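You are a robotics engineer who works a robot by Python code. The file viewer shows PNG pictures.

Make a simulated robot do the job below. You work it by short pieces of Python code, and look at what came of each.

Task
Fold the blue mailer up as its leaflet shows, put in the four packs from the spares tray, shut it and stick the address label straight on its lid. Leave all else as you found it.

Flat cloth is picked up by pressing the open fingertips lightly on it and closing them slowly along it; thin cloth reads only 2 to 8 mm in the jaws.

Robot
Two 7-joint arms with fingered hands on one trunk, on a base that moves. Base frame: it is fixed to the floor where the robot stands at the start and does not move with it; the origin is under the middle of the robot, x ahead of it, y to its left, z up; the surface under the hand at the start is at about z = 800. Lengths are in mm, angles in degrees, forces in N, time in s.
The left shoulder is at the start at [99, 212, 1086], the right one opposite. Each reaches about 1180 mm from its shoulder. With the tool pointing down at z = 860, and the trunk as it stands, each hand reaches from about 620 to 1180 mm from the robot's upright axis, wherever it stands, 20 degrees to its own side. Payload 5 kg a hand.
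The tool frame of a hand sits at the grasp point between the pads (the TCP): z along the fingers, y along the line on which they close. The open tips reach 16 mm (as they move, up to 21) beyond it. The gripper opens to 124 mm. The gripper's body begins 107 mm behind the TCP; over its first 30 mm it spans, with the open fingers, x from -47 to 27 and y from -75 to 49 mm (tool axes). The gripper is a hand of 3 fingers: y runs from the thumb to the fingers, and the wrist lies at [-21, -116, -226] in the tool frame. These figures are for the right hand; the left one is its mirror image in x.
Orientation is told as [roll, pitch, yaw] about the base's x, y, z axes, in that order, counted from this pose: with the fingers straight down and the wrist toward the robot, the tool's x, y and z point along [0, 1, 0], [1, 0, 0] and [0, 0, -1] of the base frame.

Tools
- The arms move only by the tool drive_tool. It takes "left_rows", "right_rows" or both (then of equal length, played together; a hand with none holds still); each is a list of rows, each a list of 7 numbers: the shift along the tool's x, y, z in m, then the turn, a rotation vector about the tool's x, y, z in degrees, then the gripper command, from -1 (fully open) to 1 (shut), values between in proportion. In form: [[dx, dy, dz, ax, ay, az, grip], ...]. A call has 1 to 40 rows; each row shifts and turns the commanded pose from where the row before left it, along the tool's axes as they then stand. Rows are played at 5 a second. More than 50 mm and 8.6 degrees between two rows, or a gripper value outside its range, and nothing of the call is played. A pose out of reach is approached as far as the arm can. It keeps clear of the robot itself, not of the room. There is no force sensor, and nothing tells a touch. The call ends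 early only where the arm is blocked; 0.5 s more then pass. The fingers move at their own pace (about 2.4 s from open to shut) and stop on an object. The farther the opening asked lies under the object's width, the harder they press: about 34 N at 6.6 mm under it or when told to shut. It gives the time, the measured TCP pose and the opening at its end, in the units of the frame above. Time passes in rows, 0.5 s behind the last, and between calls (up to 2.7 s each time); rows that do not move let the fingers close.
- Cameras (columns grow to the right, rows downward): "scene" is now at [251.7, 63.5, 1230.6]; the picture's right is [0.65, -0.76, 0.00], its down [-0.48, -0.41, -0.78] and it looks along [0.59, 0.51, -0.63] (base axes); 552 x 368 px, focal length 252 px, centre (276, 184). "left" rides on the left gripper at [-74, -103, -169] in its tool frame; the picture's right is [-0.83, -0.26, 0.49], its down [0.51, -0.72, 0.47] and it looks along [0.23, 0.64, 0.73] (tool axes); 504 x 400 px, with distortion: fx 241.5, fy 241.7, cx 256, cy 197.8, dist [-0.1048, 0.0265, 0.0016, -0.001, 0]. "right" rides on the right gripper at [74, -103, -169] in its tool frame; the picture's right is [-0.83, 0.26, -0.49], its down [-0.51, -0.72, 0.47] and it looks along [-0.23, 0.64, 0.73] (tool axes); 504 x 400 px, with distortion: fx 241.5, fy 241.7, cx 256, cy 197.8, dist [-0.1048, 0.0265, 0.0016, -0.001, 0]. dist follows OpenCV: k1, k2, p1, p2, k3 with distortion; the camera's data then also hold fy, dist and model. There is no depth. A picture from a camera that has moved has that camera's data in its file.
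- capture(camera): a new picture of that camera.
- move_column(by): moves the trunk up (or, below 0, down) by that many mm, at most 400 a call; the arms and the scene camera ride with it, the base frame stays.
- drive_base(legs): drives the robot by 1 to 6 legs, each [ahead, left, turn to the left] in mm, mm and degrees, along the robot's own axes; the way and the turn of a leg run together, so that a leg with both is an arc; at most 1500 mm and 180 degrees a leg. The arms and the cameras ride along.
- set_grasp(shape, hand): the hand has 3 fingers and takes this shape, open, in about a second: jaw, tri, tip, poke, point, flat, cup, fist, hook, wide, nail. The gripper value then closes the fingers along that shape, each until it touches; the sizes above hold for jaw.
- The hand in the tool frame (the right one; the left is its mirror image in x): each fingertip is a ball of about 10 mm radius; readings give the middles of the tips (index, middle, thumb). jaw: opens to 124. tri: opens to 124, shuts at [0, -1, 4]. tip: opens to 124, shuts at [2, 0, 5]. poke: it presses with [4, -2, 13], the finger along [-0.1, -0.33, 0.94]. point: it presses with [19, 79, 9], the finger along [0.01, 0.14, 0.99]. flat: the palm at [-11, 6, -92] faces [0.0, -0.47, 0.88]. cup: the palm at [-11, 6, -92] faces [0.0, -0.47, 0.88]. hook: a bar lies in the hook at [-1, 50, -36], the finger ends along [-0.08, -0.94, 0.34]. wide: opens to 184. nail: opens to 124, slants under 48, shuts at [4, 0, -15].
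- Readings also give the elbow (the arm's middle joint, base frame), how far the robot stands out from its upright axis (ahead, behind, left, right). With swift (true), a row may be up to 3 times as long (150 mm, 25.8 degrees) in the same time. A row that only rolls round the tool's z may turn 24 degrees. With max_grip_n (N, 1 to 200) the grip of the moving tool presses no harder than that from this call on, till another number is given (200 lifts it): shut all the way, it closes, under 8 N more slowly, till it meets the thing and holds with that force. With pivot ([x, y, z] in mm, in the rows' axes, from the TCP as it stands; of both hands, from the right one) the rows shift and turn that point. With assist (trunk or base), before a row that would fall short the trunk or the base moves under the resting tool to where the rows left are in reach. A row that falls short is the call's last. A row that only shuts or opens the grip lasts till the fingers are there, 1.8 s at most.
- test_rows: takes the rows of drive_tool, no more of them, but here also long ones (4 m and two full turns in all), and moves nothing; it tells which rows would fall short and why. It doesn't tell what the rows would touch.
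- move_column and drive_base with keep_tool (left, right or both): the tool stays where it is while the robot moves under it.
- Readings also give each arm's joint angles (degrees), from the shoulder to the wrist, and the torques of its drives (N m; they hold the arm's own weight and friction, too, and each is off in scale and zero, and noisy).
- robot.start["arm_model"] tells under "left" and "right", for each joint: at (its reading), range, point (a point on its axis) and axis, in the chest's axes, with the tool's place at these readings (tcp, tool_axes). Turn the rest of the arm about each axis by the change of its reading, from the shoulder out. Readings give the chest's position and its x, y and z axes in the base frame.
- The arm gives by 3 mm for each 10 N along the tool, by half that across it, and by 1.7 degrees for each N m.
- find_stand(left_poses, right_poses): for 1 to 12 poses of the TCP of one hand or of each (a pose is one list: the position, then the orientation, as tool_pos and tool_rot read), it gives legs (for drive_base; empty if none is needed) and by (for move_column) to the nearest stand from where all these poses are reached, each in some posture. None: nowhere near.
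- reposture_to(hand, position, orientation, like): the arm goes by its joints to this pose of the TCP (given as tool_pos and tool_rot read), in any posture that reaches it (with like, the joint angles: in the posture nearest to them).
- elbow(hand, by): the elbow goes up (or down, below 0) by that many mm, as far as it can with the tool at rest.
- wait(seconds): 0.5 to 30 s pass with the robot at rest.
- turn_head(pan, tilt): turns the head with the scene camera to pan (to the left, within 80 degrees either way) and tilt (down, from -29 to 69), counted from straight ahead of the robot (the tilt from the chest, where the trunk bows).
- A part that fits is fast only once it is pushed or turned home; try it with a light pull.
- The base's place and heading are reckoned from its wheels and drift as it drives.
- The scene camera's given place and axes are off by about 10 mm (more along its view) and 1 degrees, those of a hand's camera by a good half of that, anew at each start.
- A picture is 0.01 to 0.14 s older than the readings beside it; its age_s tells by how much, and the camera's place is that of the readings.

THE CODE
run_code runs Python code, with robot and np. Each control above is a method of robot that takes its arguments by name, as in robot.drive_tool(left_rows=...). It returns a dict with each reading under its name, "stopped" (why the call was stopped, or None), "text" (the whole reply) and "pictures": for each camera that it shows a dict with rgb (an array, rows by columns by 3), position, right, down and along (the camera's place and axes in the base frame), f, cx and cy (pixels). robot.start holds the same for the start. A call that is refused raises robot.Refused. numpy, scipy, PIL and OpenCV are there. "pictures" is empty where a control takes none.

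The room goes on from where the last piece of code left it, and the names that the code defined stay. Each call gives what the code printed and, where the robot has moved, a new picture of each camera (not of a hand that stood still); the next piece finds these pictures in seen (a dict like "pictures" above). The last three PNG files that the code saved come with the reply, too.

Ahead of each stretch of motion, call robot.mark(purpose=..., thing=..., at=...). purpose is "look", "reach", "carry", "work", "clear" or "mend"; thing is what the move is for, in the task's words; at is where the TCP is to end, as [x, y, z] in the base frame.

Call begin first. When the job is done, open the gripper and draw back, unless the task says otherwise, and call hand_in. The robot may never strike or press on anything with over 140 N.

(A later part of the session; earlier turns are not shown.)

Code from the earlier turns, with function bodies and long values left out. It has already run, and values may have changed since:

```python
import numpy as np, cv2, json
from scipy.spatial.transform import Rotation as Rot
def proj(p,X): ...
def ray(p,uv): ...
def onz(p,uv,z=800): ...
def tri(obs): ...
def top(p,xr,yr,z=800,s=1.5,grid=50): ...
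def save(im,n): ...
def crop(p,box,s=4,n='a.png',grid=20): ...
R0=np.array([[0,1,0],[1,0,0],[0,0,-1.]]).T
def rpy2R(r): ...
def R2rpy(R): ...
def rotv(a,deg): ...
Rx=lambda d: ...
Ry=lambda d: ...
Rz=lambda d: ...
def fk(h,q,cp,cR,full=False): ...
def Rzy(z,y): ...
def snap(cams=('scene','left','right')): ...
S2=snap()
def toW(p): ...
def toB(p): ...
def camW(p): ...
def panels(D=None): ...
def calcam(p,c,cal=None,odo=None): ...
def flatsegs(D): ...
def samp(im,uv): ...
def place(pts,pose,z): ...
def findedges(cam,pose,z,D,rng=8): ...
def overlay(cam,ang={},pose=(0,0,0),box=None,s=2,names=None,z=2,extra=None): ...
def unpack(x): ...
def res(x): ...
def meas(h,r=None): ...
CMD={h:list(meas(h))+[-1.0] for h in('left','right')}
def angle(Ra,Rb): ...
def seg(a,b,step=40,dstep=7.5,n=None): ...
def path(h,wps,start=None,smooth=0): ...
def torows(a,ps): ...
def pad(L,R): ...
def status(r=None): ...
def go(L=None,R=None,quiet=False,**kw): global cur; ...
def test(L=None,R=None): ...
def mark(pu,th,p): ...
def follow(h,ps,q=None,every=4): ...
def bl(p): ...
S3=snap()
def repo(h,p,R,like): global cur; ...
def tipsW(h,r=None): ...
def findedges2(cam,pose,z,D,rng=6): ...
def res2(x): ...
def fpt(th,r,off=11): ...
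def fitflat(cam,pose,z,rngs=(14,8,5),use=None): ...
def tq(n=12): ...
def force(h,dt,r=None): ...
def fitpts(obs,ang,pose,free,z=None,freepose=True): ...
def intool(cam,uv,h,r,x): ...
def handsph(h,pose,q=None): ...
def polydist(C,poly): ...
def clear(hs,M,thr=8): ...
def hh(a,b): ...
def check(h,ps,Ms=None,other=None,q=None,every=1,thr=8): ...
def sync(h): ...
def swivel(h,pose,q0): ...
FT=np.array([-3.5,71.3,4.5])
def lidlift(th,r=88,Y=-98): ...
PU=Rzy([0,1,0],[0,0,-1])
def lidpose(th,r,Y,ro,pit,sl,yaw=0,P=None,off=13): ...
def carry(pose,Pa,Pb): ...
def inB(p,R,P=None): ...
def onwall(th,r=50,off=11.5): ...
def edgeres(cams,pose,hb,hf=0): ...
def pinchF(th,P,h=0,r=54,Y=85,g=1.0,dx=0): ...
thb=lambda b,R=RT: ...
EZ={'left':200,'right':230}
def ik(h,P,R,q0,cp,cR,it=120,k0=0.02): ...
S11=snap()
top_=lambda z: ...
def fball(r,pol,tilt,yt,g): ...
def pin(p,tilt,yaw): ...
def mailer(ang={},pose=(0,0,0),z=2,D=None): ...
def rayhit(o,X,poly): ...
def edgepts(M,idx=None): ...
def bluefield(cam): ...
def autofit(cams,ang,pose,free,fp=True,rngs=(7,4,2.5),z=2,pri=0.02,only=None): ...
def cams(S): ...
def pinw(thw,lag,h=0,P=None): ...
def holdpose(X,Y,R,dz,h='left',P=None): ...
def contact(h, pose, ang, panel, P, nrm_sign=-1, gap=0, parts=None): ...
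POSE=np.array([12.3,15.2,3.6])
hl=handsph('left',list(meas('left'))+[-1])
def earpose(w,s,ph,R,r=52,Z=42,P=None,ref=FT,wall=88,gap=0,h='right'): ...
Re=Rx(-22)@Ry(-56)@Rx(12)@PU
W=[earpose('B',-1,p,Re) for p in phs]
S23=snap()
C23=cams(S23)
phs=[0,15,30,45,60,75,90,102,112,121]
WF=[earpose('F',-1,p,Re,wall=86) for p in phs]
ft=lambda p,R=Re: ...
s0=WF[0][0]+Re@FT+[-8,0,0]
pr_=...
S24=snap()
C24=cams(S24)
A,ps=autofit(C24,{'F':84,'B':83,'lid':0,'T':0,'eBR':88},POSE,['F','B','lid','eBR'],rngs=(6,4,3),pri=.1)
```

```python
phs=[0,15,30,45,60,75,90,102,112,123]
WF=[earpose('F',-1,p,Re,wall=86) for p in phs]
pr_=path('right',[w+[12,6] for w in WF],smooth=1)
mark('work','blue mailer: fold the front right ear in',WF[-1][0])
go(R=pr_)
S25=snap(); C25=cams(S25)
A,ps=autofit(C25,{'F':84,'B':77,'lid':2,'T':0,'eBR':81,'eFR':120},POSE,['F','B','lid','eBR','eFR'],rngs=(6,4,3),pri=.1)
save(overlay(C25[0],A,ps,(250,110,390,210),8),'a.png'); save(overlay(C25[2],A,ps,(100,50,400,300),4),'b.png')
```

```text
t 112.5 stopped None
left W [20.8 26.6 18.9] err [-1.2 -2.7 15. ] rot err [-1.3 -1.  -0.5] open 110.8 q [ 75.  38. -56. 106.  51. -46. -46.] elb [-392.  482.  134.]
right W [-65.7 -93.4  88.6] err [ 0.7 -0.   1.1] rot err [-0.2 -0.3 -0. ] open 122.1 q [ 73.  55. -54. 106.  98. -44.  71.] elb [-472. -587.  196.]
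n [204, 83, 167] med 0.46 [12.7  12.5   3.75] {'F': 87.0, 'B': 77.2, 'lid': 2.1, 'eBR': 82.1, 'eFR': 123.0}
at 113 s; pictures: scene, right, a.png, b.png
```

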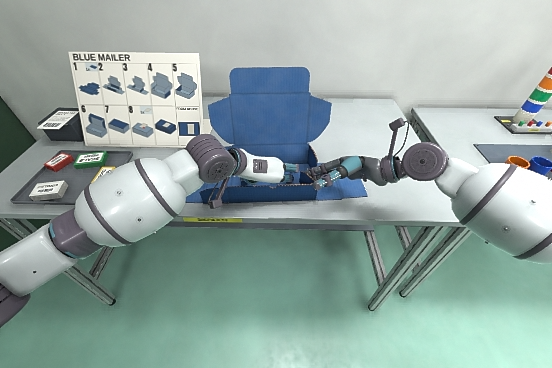

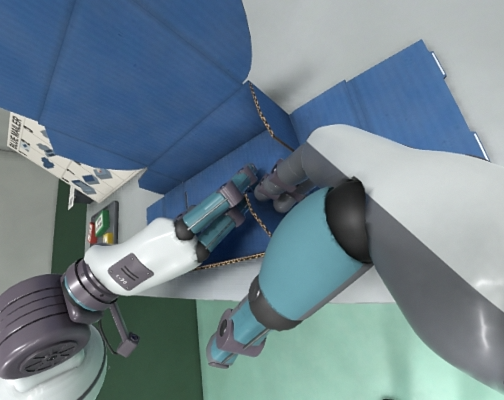

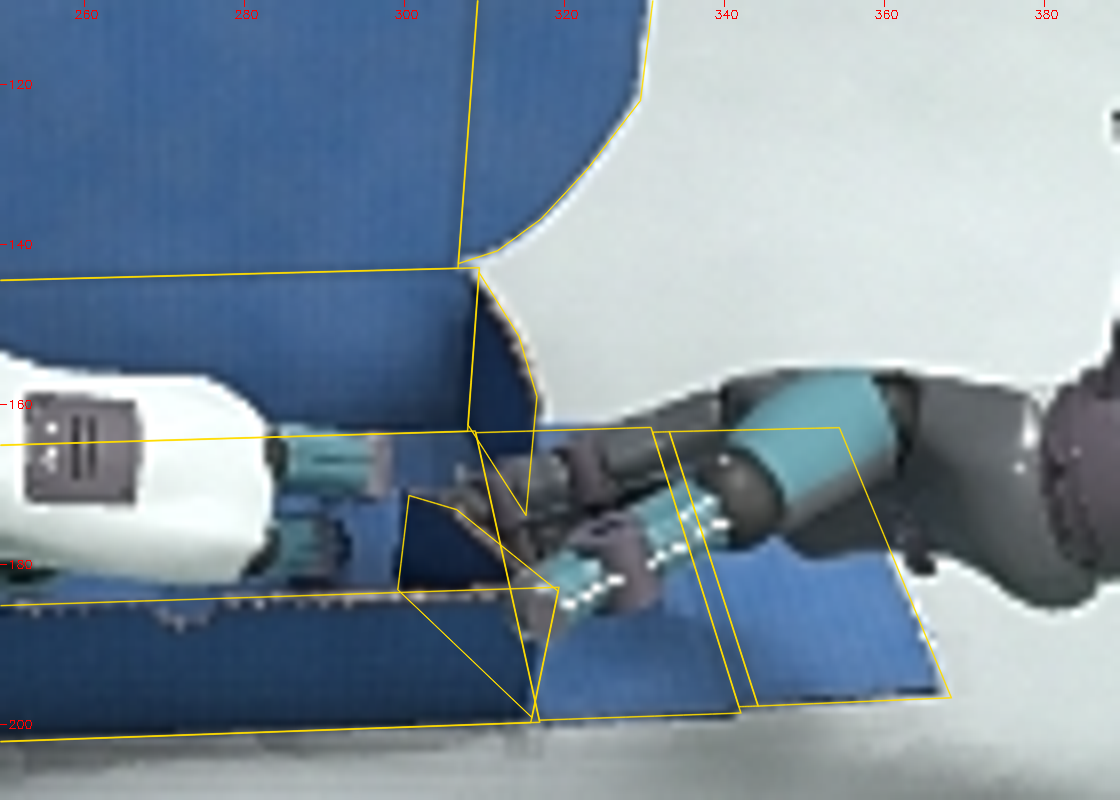

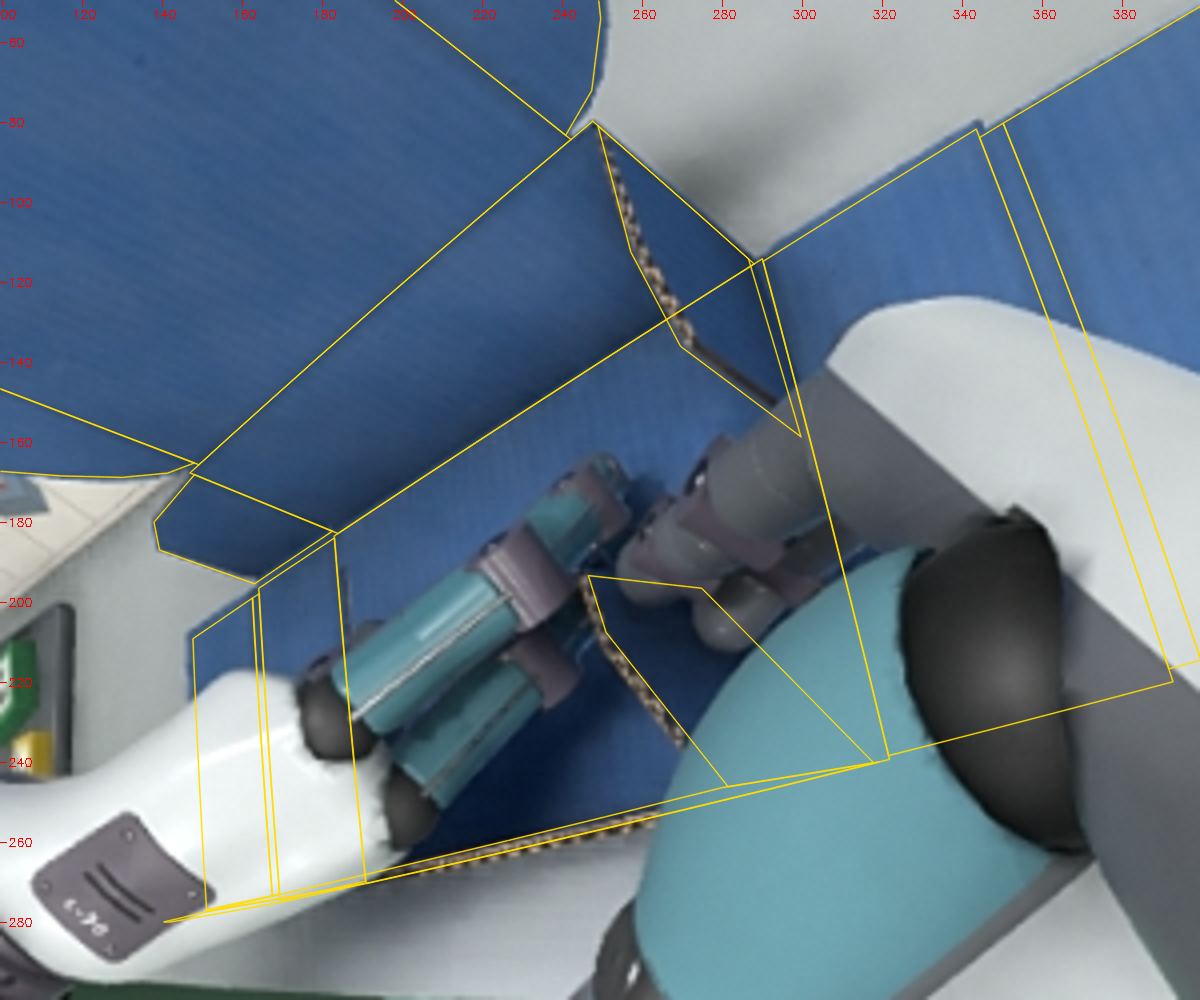

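```python
c11=calcam(S11['scene'],'scene'); c3=calcam(S3['scene'],'scene'); c2=calcam(S2['scene'],'scene')
crop(S11['scene'],(0,40,230,215),5,'a.png',10); crop(S2['scene'],(0,0,230,215),5,'b.png',10); crop(S2['left'],(170,0,400,270),4,'c.png',10)
```

```text
at 113 s; pictures: a.png, b.png, c.png
```

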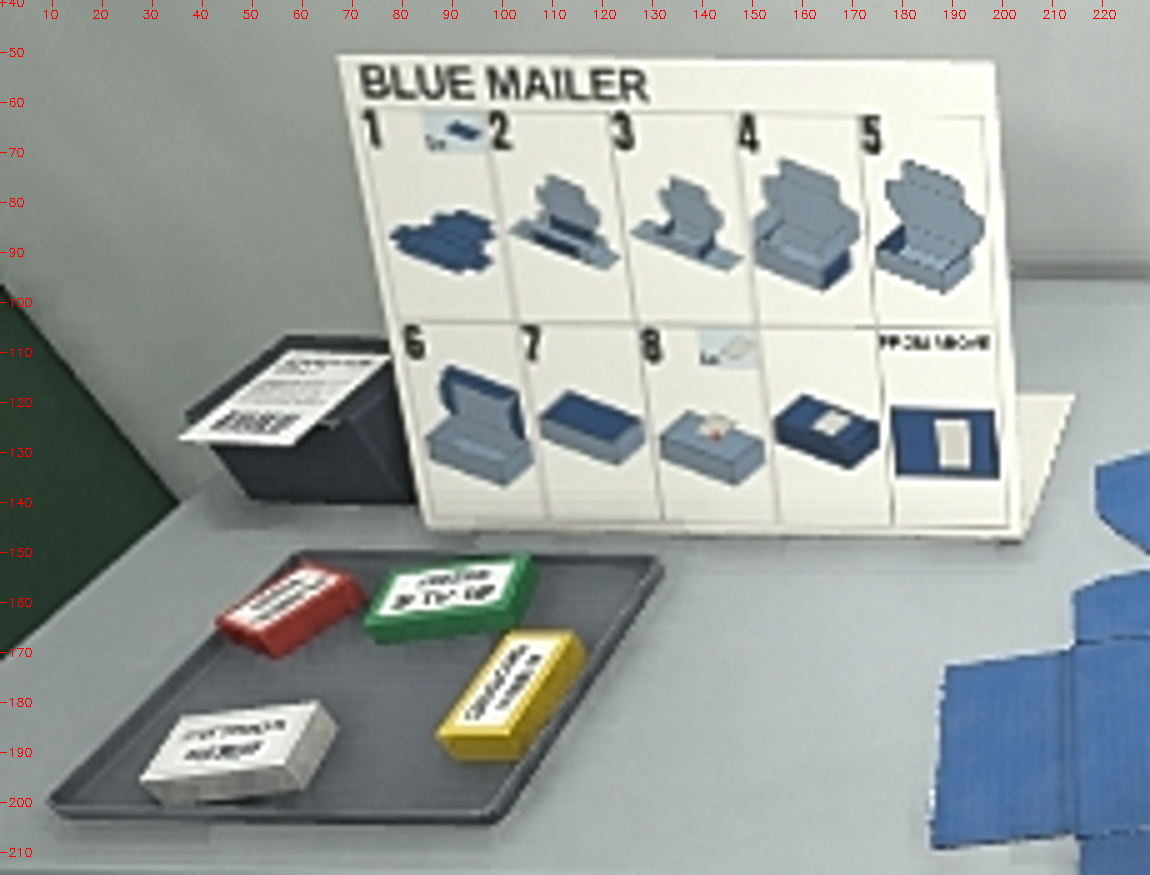

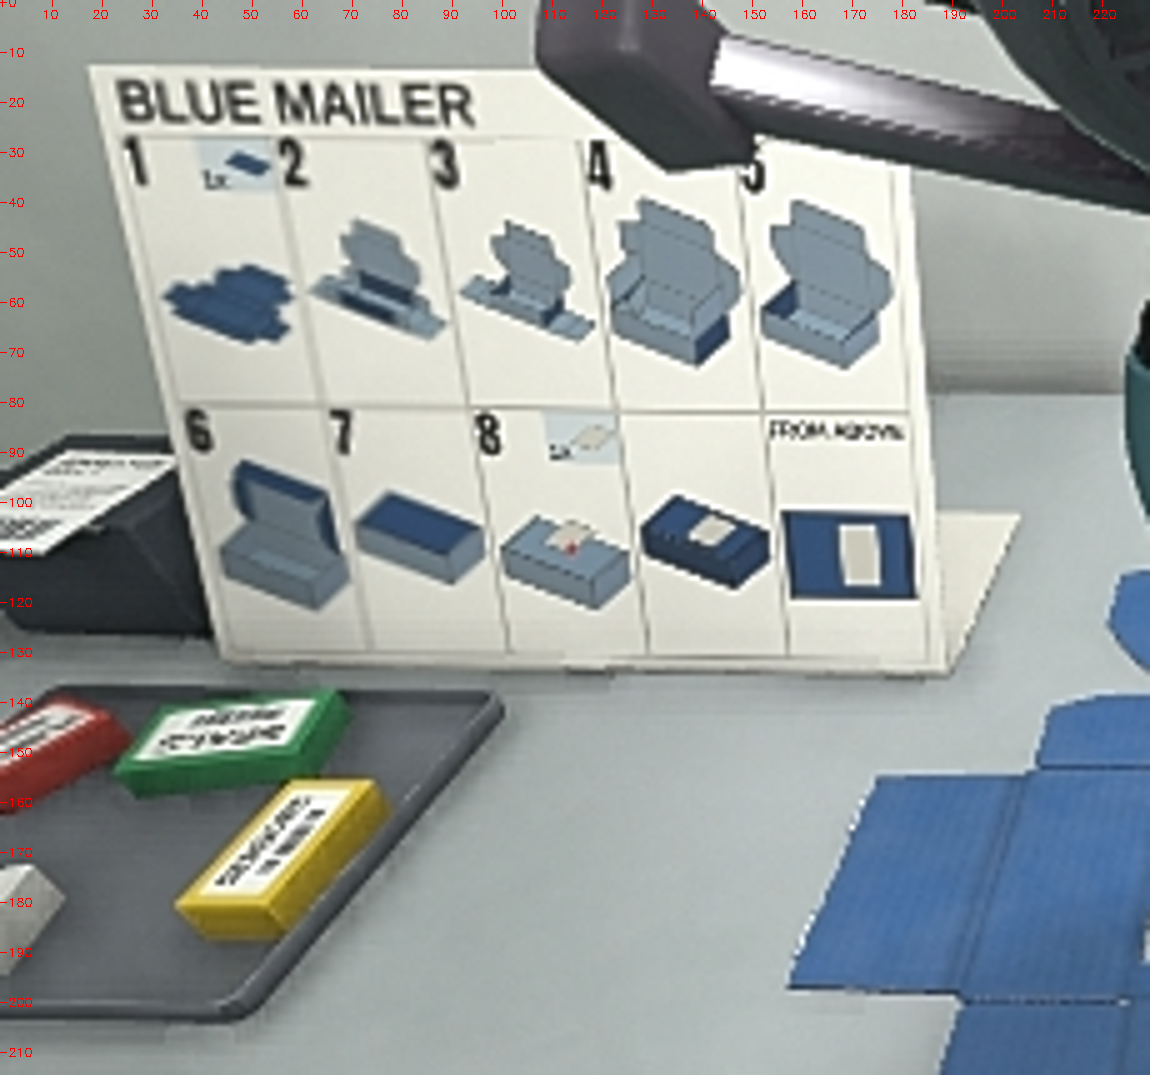

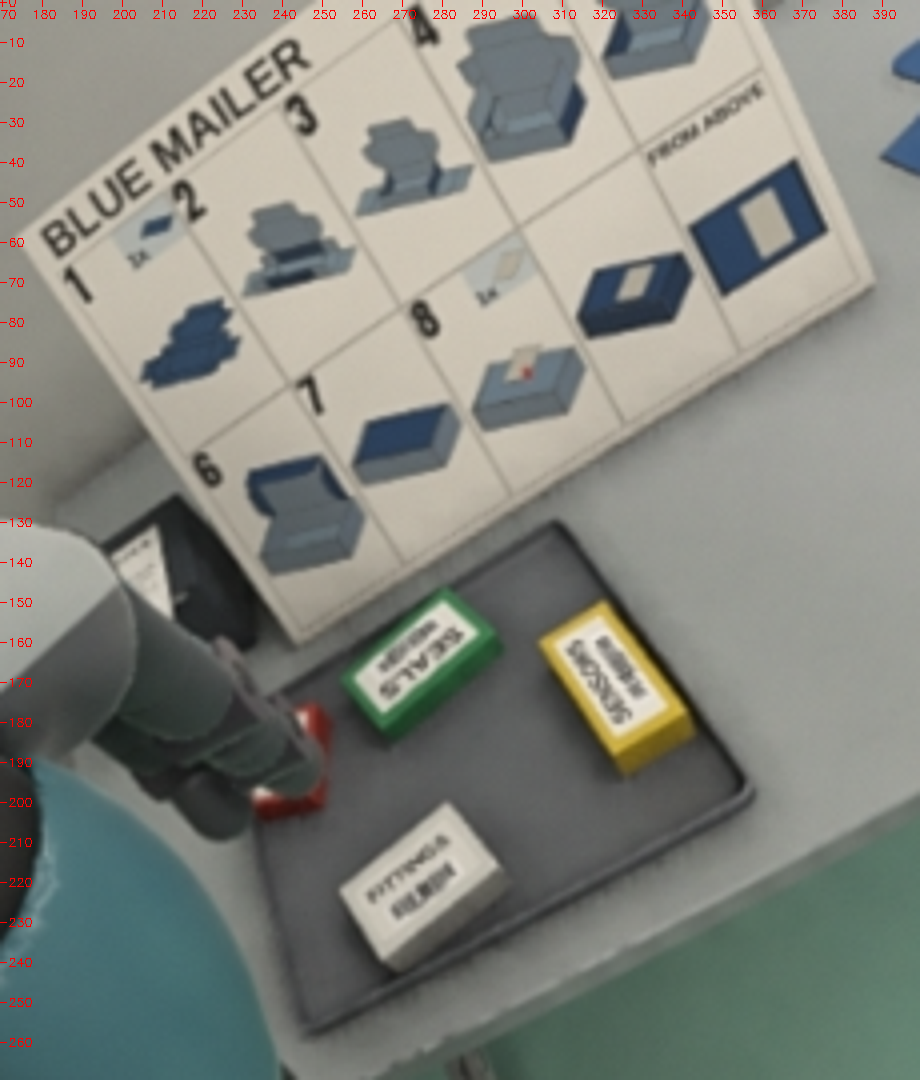

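```python
l2=calcam(S2['left'],'left')
TL=tri([(c11,(66.5,50.3)),(c2,(17.2,12.2)),(l2,(173.5,56.5))]); print(TL)
BL=onz(c11,[(84.3,145.3),(203.3,147.5)],1); print(BL)
print('tray',onz(c11,[(58.5,149.5),(131.5,151),(98,202),(9.5,200.3)],12))
TR_=TL[0]+BL[1]-BL[0]
OBST={'leaflet':np.array([BL[0],BL[1],TR_,TL[0]]),'tray':np.array([[-100,440,38],[150,440,38],[150,720,38],[-100,720,38.]])}
def world(ang,P=None): return {**mailer(ang,POSE if P is None else P)[0],**OBST}
POSE=np.array([12.6,14.2,3.7]); AN={'F':84,'B':77,'lid':2,'eBR':81,'eFR':85}
RD={'right':Rz(90)@R0,'left':Rz(-90)@R0}
FTL=FT*[-1,1,1]
Rel=Rx(-8)@RD['left']
print(Rel[:,2])
phs=[0,15,30,45,60,75,90,102,112,122]
WB=[earpose('B',1,p,Rel,Z=38,ref=FTL,wall=(78 if p<10 else 88 if p<100 else 82),h='left') for p in phs]
RHr=Rx(0.9)@Ry(-12)@RD['right']
hr=holdpose(-8,-22,RHr,-12,'right'); hrs=handsph('right',holdpose(-8,-22,RHr,0,'right'))
EZ['left']=200;EZ['right']=220
check('right',[hr],world(AN),q=[90,45,-60,100,90,-60,-40],thr=25)
q=check('left',WB,[world({**AN,'B':(78 if p<10 else 88 if p<100 else 82),'eBL':p}) for p in phs],hrs,q=[90,45,-60,90,100,-70,-50],thr=15)
WFL=[earpose('F',1,p,Rel,Z=38,ref=FTL,wall=86,h='left') for p in phs]
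check('left',WFL,[world({**AN,'eBL':84,'eFL':p}) for p in phs],hrs,q=q,thr=15,every=3)
print([(w[0]+w[1]@FTL).round(0) for w in WB],[(w[0]+w[1]@FTL).round(0) for w in WFL])
```

```text
(array([322.68, 671.02, 266.76]), [array([ 0.4, -0. ]), array([-0.4,  0.2]), array([-0.1, -0.1])])
[[180.43 680.56   1.  ]
 [177.   259.64   1.  ]]
tray [[141.06 740.86  12.  ]
 [138.3  491.82  12.  ]
 [-86.67 491.08  12.  ]
 [-85.16 736.8   12.  ]]
[ 0.   -0.14 -0.99]
0 [ 92.  34. -70.  89.  88. -59. -52.]  55 base/idx:-10 base/mid:-9 base/thb:-12 eFR/thb:20 oR/thb:17 table/idx:-10
0 [ 89.  33. -44.  54.  97. -85. -77.]  30 eBL/idx:-0 table/thb:3 | hands idx/mid:132
1 [ 86.  36. -42.  62.  97. -85. -73.]  30 eBL/idx:-0 table/thb:9 | hands idx/mid:120
2 [ 85.  39. -44.  66.  99. -83. -72.]  32 eBL/idx:-0 table/thb:9 | hands idx/mid:112
3 [ 84.  41. -45.  70. 100. -81. -70.]  34 eBL/idx:-0 eBL/mid:13 dL/mid:13 table/thb:9 | hands idx/mid:101
4 [ 83.  42. -46.  74. 101. -79. -68.]  36 eBL/idx:-0 eBL/mid:8 dL/mid:15 table/thb:9 | hands idx/mid:88
5 [ 83.  43. -48.  77. 102. -78. -66.]  37 eBL/idx:-0 eBL/mid:1 iL/thb:11 table/thb:9 | hands idx/mid:72
6 [ 83.  43. -49.  78. 102. -76. -65.]  39 eBL/idx:5 eBL/mid:-0 iL/thb:6 table/thb:9 | hands idx/mid:60
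7 [ 83.  43. -49.  79. 101. -76. -64.]  39 eBL/idx:10 eBL/mid:-0 iL/thb:6 table/thb:9 | hands idx/mid:50
8 [ 84.  43. -50.  80. 101. -75. -63.]  40 eBL/idx:14 eBL/mid:-0 iL/thb:6 table/thb:9 | hands idx/mid:42
9 [ 84.  42. -51.  80. 101. -75. -62.]  40 eBL/mid:-0 iL/thb:6 table/thb:10 | hands idx/mid:33
0 [ 68.  58. -41. 103. 103. -71. -58.]  41 eFL/mid:-2 table/thb:8 | hands mid/idx:127
3 [ 74.  54. -44.  94. 104. -73. -61.]  42 eFL/mid:-1 table/thb:8 | hands mid/mid:105
6 [ 79.  49. -49.  89. 102. -73. -60.]  42 eFL/idx:5 eFL/mid:-0 iL/thb:6 table/thb:9 | hands mid/mid:57
9 [ 81.  47. -51.  90. 102. -71. -58.]  44 eFL/idx:1 eFL/mid:11 iL/thb:6 table/thb:9 | hands mid/mid:28
[array([119., 193.,  32.]), array([ 91., 196.,  38.]), array([ 75., 195.,  38.]), array([ 59., 189.,  38.]), array([ 46., 178.,  38.]), array([ 36., 163.,  38.]), array([ 32., 152.,  38.]), array([ 30., 142.,  38.]), array([ 30., 133.,  38.]), array([ 31., 124.,  39.])] [array([-110.,  179.,   37.]), array([-95., 186.,  37.]), array([-78., 188.,  37.]), array([-61., 186.,  37.]), array([-45., 178.,  38.]), array([-32., 165.,  38.]), array([-24., 148.,  38.]), array([-22., 134.,  38.]), array([-21., 127.,  38.]), array([-21., 119.,  38.])]
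at 113 s; pictures: none, as the robot has not moved
```

```python
Rel=Rx(-4)@RD['left']
wl=lambda p:(78 if p<10 else 88 if p<100 else 82)
WB=[earpose('B',1,p,Rel,Z=42,ref=FTL,wall=wl(p),h='left') for p in phs]
WB[0][0][2]+=5
fl=lambda p,R=Rel:[np.array(p,float)-R@FTL,R,-1.0]
s0=WB[0][0]+Rel@FTL+[7,0,0]
c=CMD['left']; m=meas('left')
pl_=path('left',[(m[0]+[-3,2,25],None,-1,14),(m[0]+[-8,30,95],Ry(-22)@RD['left'],-1,22,6),fl([10,170,118],Ry(-6)@Rel)+[35,6],fl([45,245,75])+[30],fl([s0[0]-5,245,48])+[25],fl([s0[0],225,45])+[16],fl(s0)+[14]],smooth=2)
c=CMD['right']
h0=holdpose(-8,-22,RHr,10,'right')
pr_=path('right',[(c[0]+[-3,-65,8],None,-1,18),(np.array([-45,-175,155]),Rot.from_matrix([c[1],RHr]).mean().as_matrix(),-1,30,8),(np.array([-5,-75,140]),RHr,-1,30,8),(h0[0]+[0,-3,85],RHr,-1,25),(h0[0],RHr,-1,22),(hr[0],RHr,-1,6)],smooth=2)
n,d=pad(pl_,pr_); print(n)
check('left',d['left'],world(AN),[handsph('right',p) for p in d['right']],every=3,thr=12)
check('right',d['right'],world(AN),every=3,thr=12)
test(L=pl_,R=pr_)
```

```text
33
0 [ 86.  42. -70. 105.  52. -41. -37.]  39 base/idx:-4 base/mid:11 base/thb:-0 F/idx:11 F/palm1:7 table/idx:-1 | hands mid/idx:33
3 [ 86.  41. -63. 106.  61. -50. -41.]  38  | hands mid/idx:85
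6 [ 86.  38. -52. 101.  75. -66. -48.]  43  | hands mid/idx:113
9 [ 84.  42. -45.  96.  87. -75. -55.]  40  | hands mid/idx:182
12 [ 82.  43. -38.  87.  94. -85. -62.]  30  | hands mid/idx:257
15 [ 83.  42. -36.  75.  95. -91. -69.]  24  | hands mid/idx:283
18 [ 86.  35. -34.  61.  89. -95. -76.]  20  | hands mid/mid:274
21 [ 89.  28. -27.  50.  80. -98. -82.]  17  | hands mid/mid:240
24 [ 88.  26. -28.  51.  79. -97. -80.]  18 eBL/idx:4 | hands idx/mid:165
27 [ 88.  26. -30.  51.  81. -95. -79.]  20 eBL/idx:1 | hands idx/mid:135
30 [ 88.  26. -30.  51.  81. -95. -79.]  20 eBL/idx:1 | hands idx/mid:132
32 [ 88.  26. -30.  51.  81. -95. -79.]  20 eBL/idx:1 | hands idx/mid:133
0 [ 76.  58. -58. 105. 102. -42.  68.]  39 eFR/idx:-8 eFR/mid:-7
3 [ 73.  60. -52. 103. 107. -46.  60.]  41 
6 [ 76.  57. -50.  99. 108. -54.  40.]  45 
9 [ 79.  54. -47.  96. 107. -63.  21.]  48 
12 [ 82.  50. -45.  95. 103. -70.   3.]  45 
15 [ 85.  45. -46.  95.  97. -74. -14.]  41 
18 [ 88.  41. -48.  96.  91. -75. -30.]  40 
21 [ 90.  37. -52.  97.  86. -75. -43.]  40 
24 [ 91.  34. -58.  95.  83. -70. -43.]  45 
27 [ 92.  34. -65.  93.  84. -62. -45.]  51 
30 [ 92.  34. -69.  91.  85. -58. -46.]  53 base/idx:-2 base/mid:2 base/thb:-2 table/idx:1
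32 [ 92.  35. -71.  91.  85. -57. -47.]  53 base/idx:-10 base/mid:-9 base/thb:-12 table/idx:-10
33 rows: every row is in reach
left fingertips at the last pose, as now bent (base frame): [[666.0, 339.0, 843.0], [690.0, 342.0, 844.0], [629.0, 472.0, 839.0]]
right fingertips at the last pose, as now bent (base frame): [[604.0, 176.0, 801.0], [627.0, 184.0, 805.0], [659.0, 43.0, 803.0]]
at 115 s; pictures: scene
```

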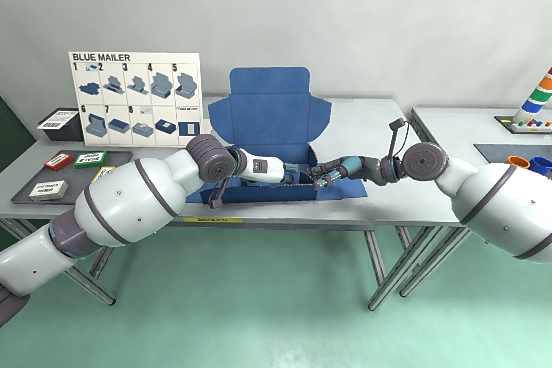

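```python
s0=s0+[5,0,0]
pl_=[list(CMD['left'])]*3+path('left',[(m[0]+[-3,2,25],None,-1,14),(m[0]+[-8,30,95],Ry(-22)@RD['left'],-1,22,6),fl([10,170,118],Ry(-6)@Rel)+[35,6],fl([45,245,75])+[30],fl([s0[0]-5,245,48])+[25],fl([s0[0],225,45])+[16],fl(s0)+[14]],smooth=2)
mark('reach','blue mailer: back left ear',pl_[-1][0])
go(L=pl_,R=pr_)
S26=snap(); C26=cams(S26)
A,ps=autofit(C26,AN,POSE,['F','B','lid','eBR','eFR','eBL'],rngs=(6,4,3),pri=.1)
save(overlay(C26[0],A,ps,(160,60,400,220),5),'a.png'); save(overlay(C26[2],A,ps,None,2),'b.png'); save(overlay(C26[1],A,ps,None,2),'c.png')
```

```text
t 122.7 stopped None
left W [123.2 263.9  44.2] err [ 0.3 -0.6  3.1] rot err [ 0.4 -0.6 -0.2] open 117.2 q [ 95.  32. -51.  50.  98. -87. -80.] elb [-296.  439.  244.]
right W [ 9.4 -4.8 14.7] err [3.3 3.5 9.5] rot err [ 0.3 -0.4 -0.1] open 123.0 q [ 85.  32. -59.  91.  79. -64. -48.] elb [-328. -436.  175.]
n [278, 253, 114] med 0.6 [11.67 14.42  3.43] {'F': 85.0, 'B': 78.4, 'lid': -0.3, 'eBR': 81.3, 'eFR': 82.6, 'eBL': 0.2}
at 123 s; pictures: scene, right, left, a.png, b.png, c.png
```

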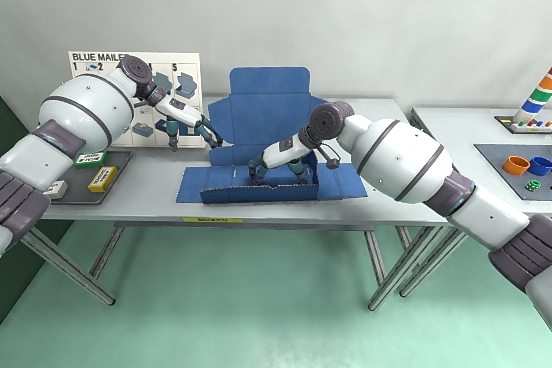

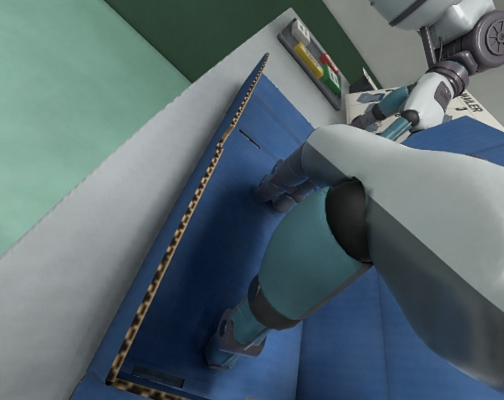

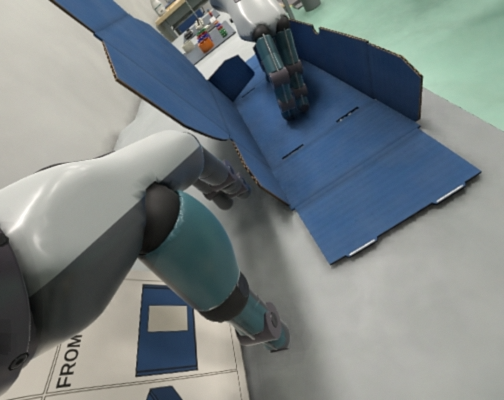

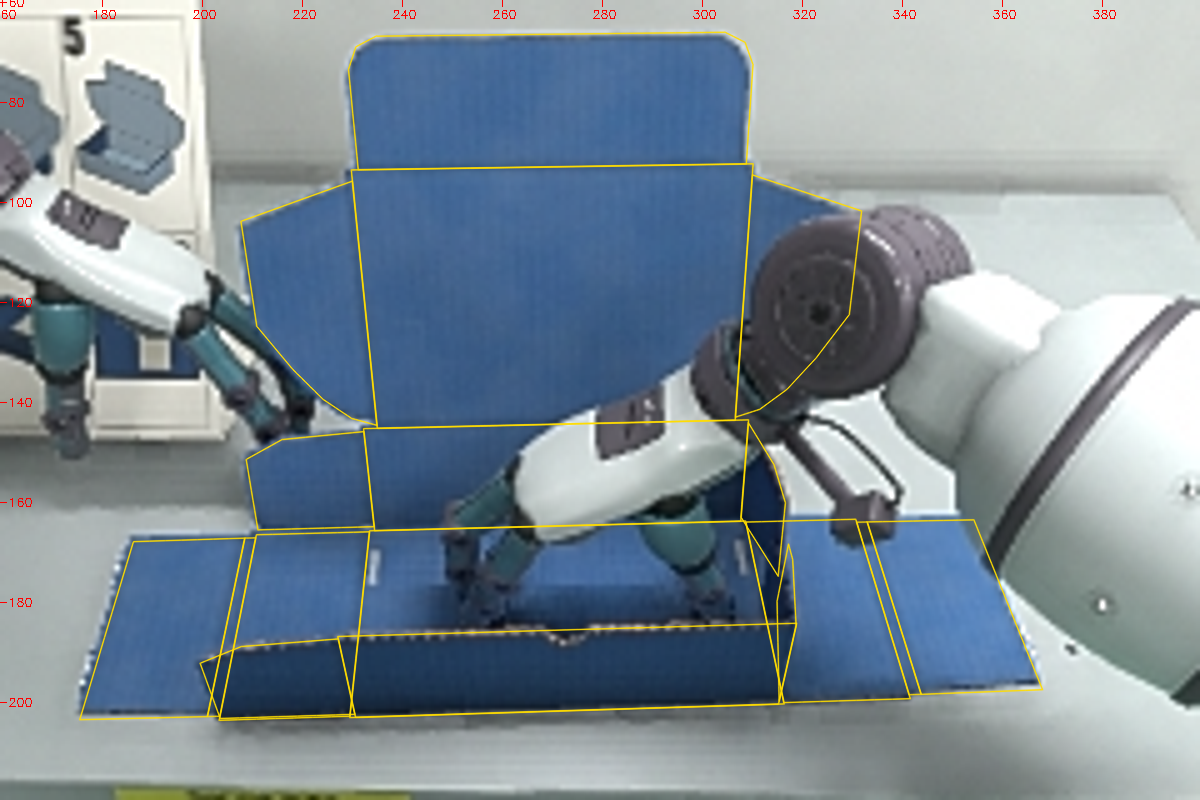

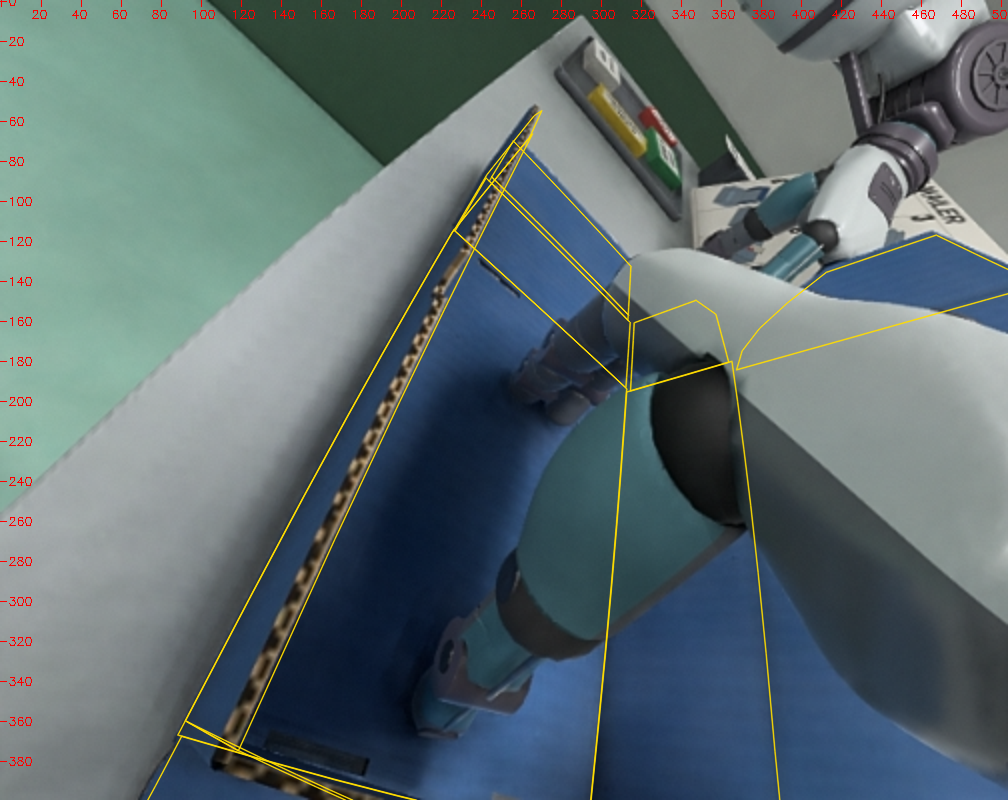

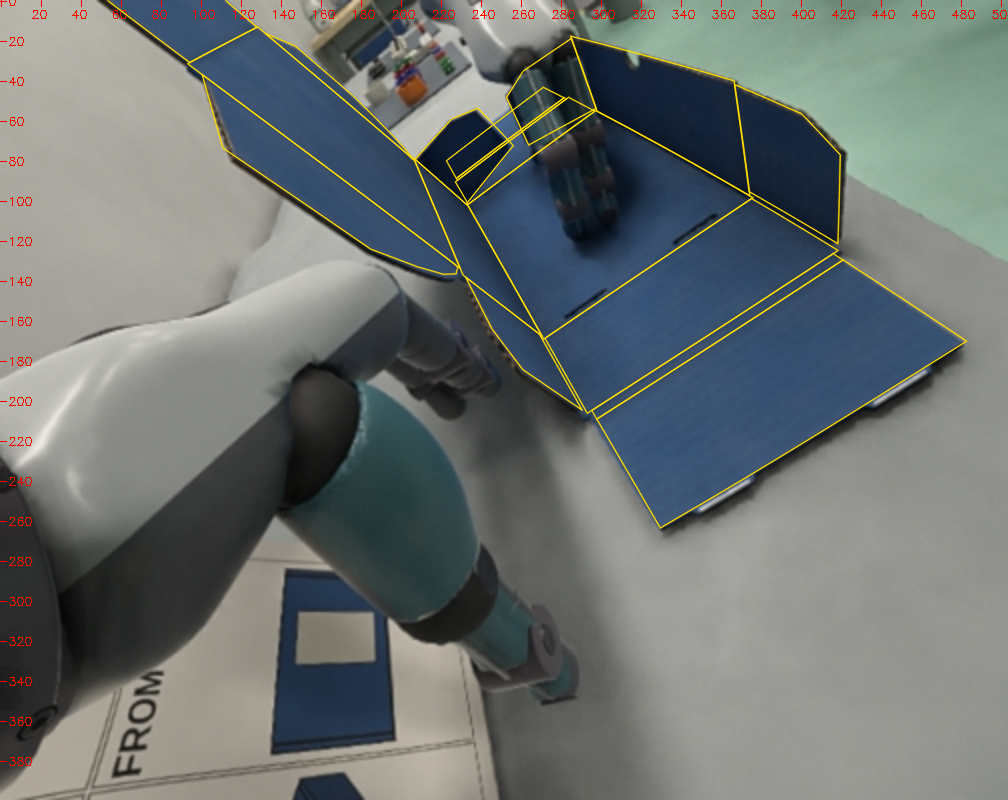

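```python
POSE=np.array([12,14.4,3.5])
phs=[10,25,42,58,74,88,100,112,123]
WB=[earpose('B',1,p,Rel,Z=42,ref=FTL,wall=(86 if p<100 else 82),h='left') for p in phs]
pl_=path('left',[w+[11,6] for w in WB],smooth=1)
mark('work','blue mailer: fold the back left ear in',WB[-1][0])
go(L=pl_)
S27=snap(); C27=cams(S27); AN.update(F=84.5,B=78,lid=0,eFR=83)
A,ps=autofit(C27,{**AN,'eBL':120},POSE,['B','lid','eBL'],rngs=(8,5,3),pri=.1)
save(overlay(C27[0],A,ps,(180,110,320,210),8),'a.png'); save(overlay(C27[1],A,ps,(100,50,400,300),4),'c.png')
```

```text
t 126.8 stopped None
left W [ 22.9 196.1  42.6] err [0.1 0.6 0.5] rot err [ 0.2 -0.6 -0.1] open 114.9 q [ 84.  41. -49.  81.  96. -78. -59.] elb [-364.  506.  199.]
right W [ 7.7 -4.8 16. ] err [ 1.7  3.5 10.8] rot err [ 0.3 -0.3  0.3] open 113.1 q [ 86.  31. -59.  91.  79. -64. -48.] elb [-329. -435.  176.]
n [246, 173, 114] med 0.54 [13.17 15.59  3.5 ] {'B': 83.3, 'lid': -2.6, 'eBL': 121.4}
at 127 s; pictures: scene, right, left, a.png, c.png
```

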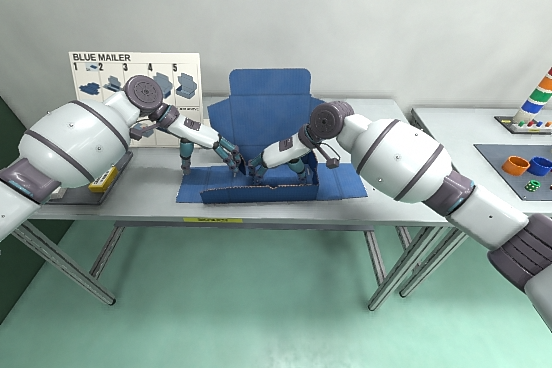

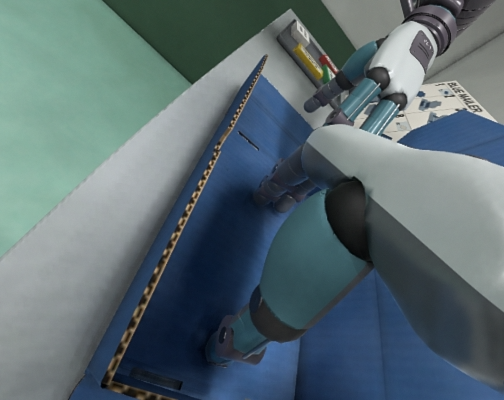

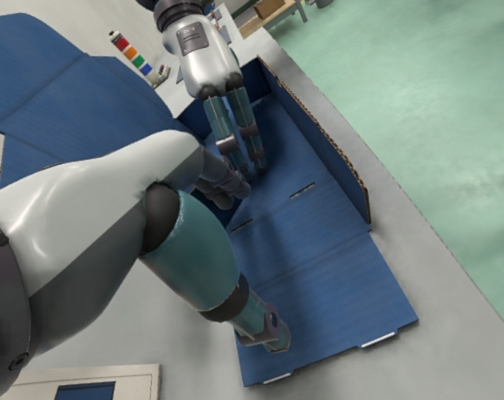

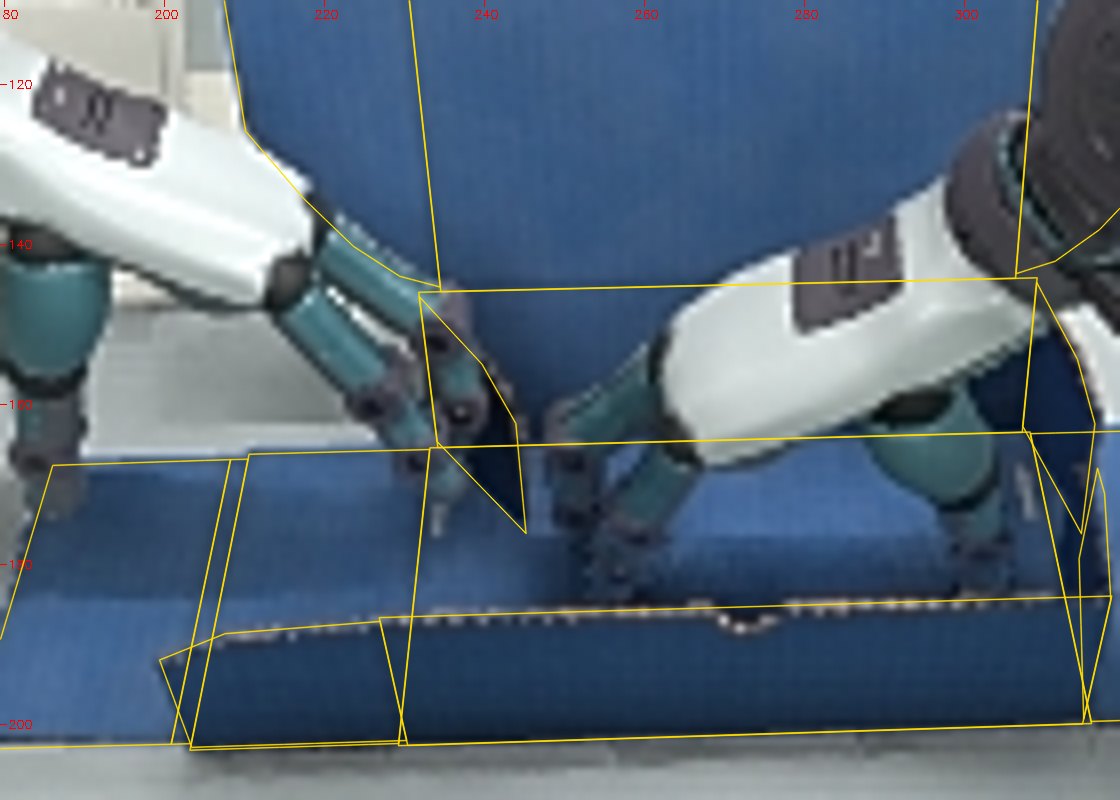

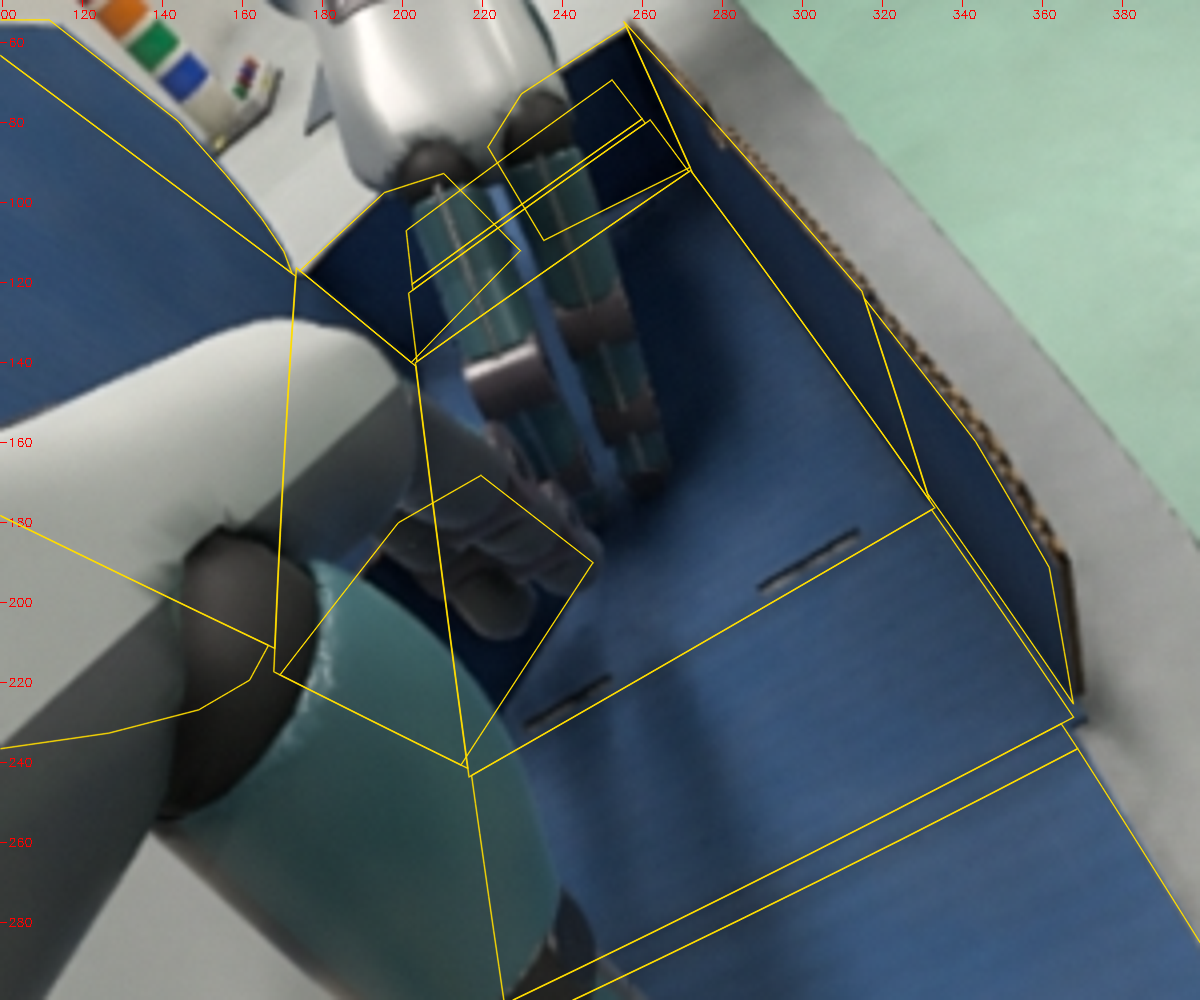

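```python
phs=[0,15,30,45,60,75,90,102,112,123]
WFL=[earpose('F',1,p,Rel,Z=42,ref=FTL,wall=86,h='left') for p in phs]
print([(w[0]+w[1]@FTL).round(0) for w in WFL])
s0=WFL[0][0]+Rel@FTL+[-8,0,0]
pl_=path('left',[fl([30,172,55])+[17],fl([-20,200,98])+[24],fl([s0[0]+5,195,98])+[28],fl(s0+[-3,4,12])+[18]],smooth=2)
check('left',pl_,world({**AN,'eBL':82}),every=2,thr=8)
pl_+=path('left',[w+[12,6] for w in WFL],start=pl_[-1],smooth=1)
print(len(pl_))
mark('work','blue mailer: fold the front left ear in',WFL[-1][0])
go(L=pl_)
S28=snap(); C28=cams(S28)
A,ps=autofit(C28,{**AN,'eBL':82,'eFL':120},POSE,['F','B','lid','eBL','eFL'],rngs=(8,5,3),pri=.1)
save(overlay(C28[0],A,ps,(180,110,320,210),8),'a.png'); save(overlay(C28[1],A,ps,(100,50,400,300),4),'c.png');  save(overlay(C28[2],A,ps,(150,30,400,280),4),'b.png')
```

```text
[array([-110.,  179.,   41.]), array([-96., 187.,  41.]), array([-79., 189.,  41.]), array([-62., 187.,  41.]), array([-46., 179.,  42.]), array([-33., 166.,  42.]), array([-24., 150.,  42.]), array([-22., 135.,  42.]), array([-21., 127.,  42.]), array([-22., 118.,  42.])]
0 [ 84.  41. -47.  80.  96. -80. -62.]  35 eBL/idx:-10 eBL/mid:-8
2 [ 83.  42. -44.  79.  97. -85. -64.]  30 eBL/mid:8
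4 [ 81.  45. -40.  84.  98. -87. -63.]  28 
6 [ 77.  49. -37.  92.  99. -87. -59.]  28 
8 [ 73.  53. -35. 100. 100. -85. -56.]  30 
10 [ 69.  56. -35. 104. 101. -82. -56.]  33 
12 [ 69.  56. -39. 104. 100. -78. -57.]  37 
31
t 134.1 stopped None
left W [-29.9 191.6  42.8] err [-0.3  2.3  1.1] rot err [ 0.6 -0.5 -0.2] open 116.0 q [ 81.  46. -49.  92.  96. -75. -54.] elb [-397.  536.  197.]
right W [ 8.1 -4.8 16.5] err [ 2.1  3.5 11.3] rot err [ 0.6 -0.3  0.1] open 110.9 q [ 86.  32. -59.  91.  79. -64. -48.] elb [-329. -435.  176.]
n [250, 118, 107] med 0.31 [12.8  15.5   3.52] {'F': 83.4, 'B': 76.3, 'lid': -0.5, 'eBL': 84.9, 'eFL': 125.1}
at 134 s; pictures: scene, left, a.png, c.png, b.png
```

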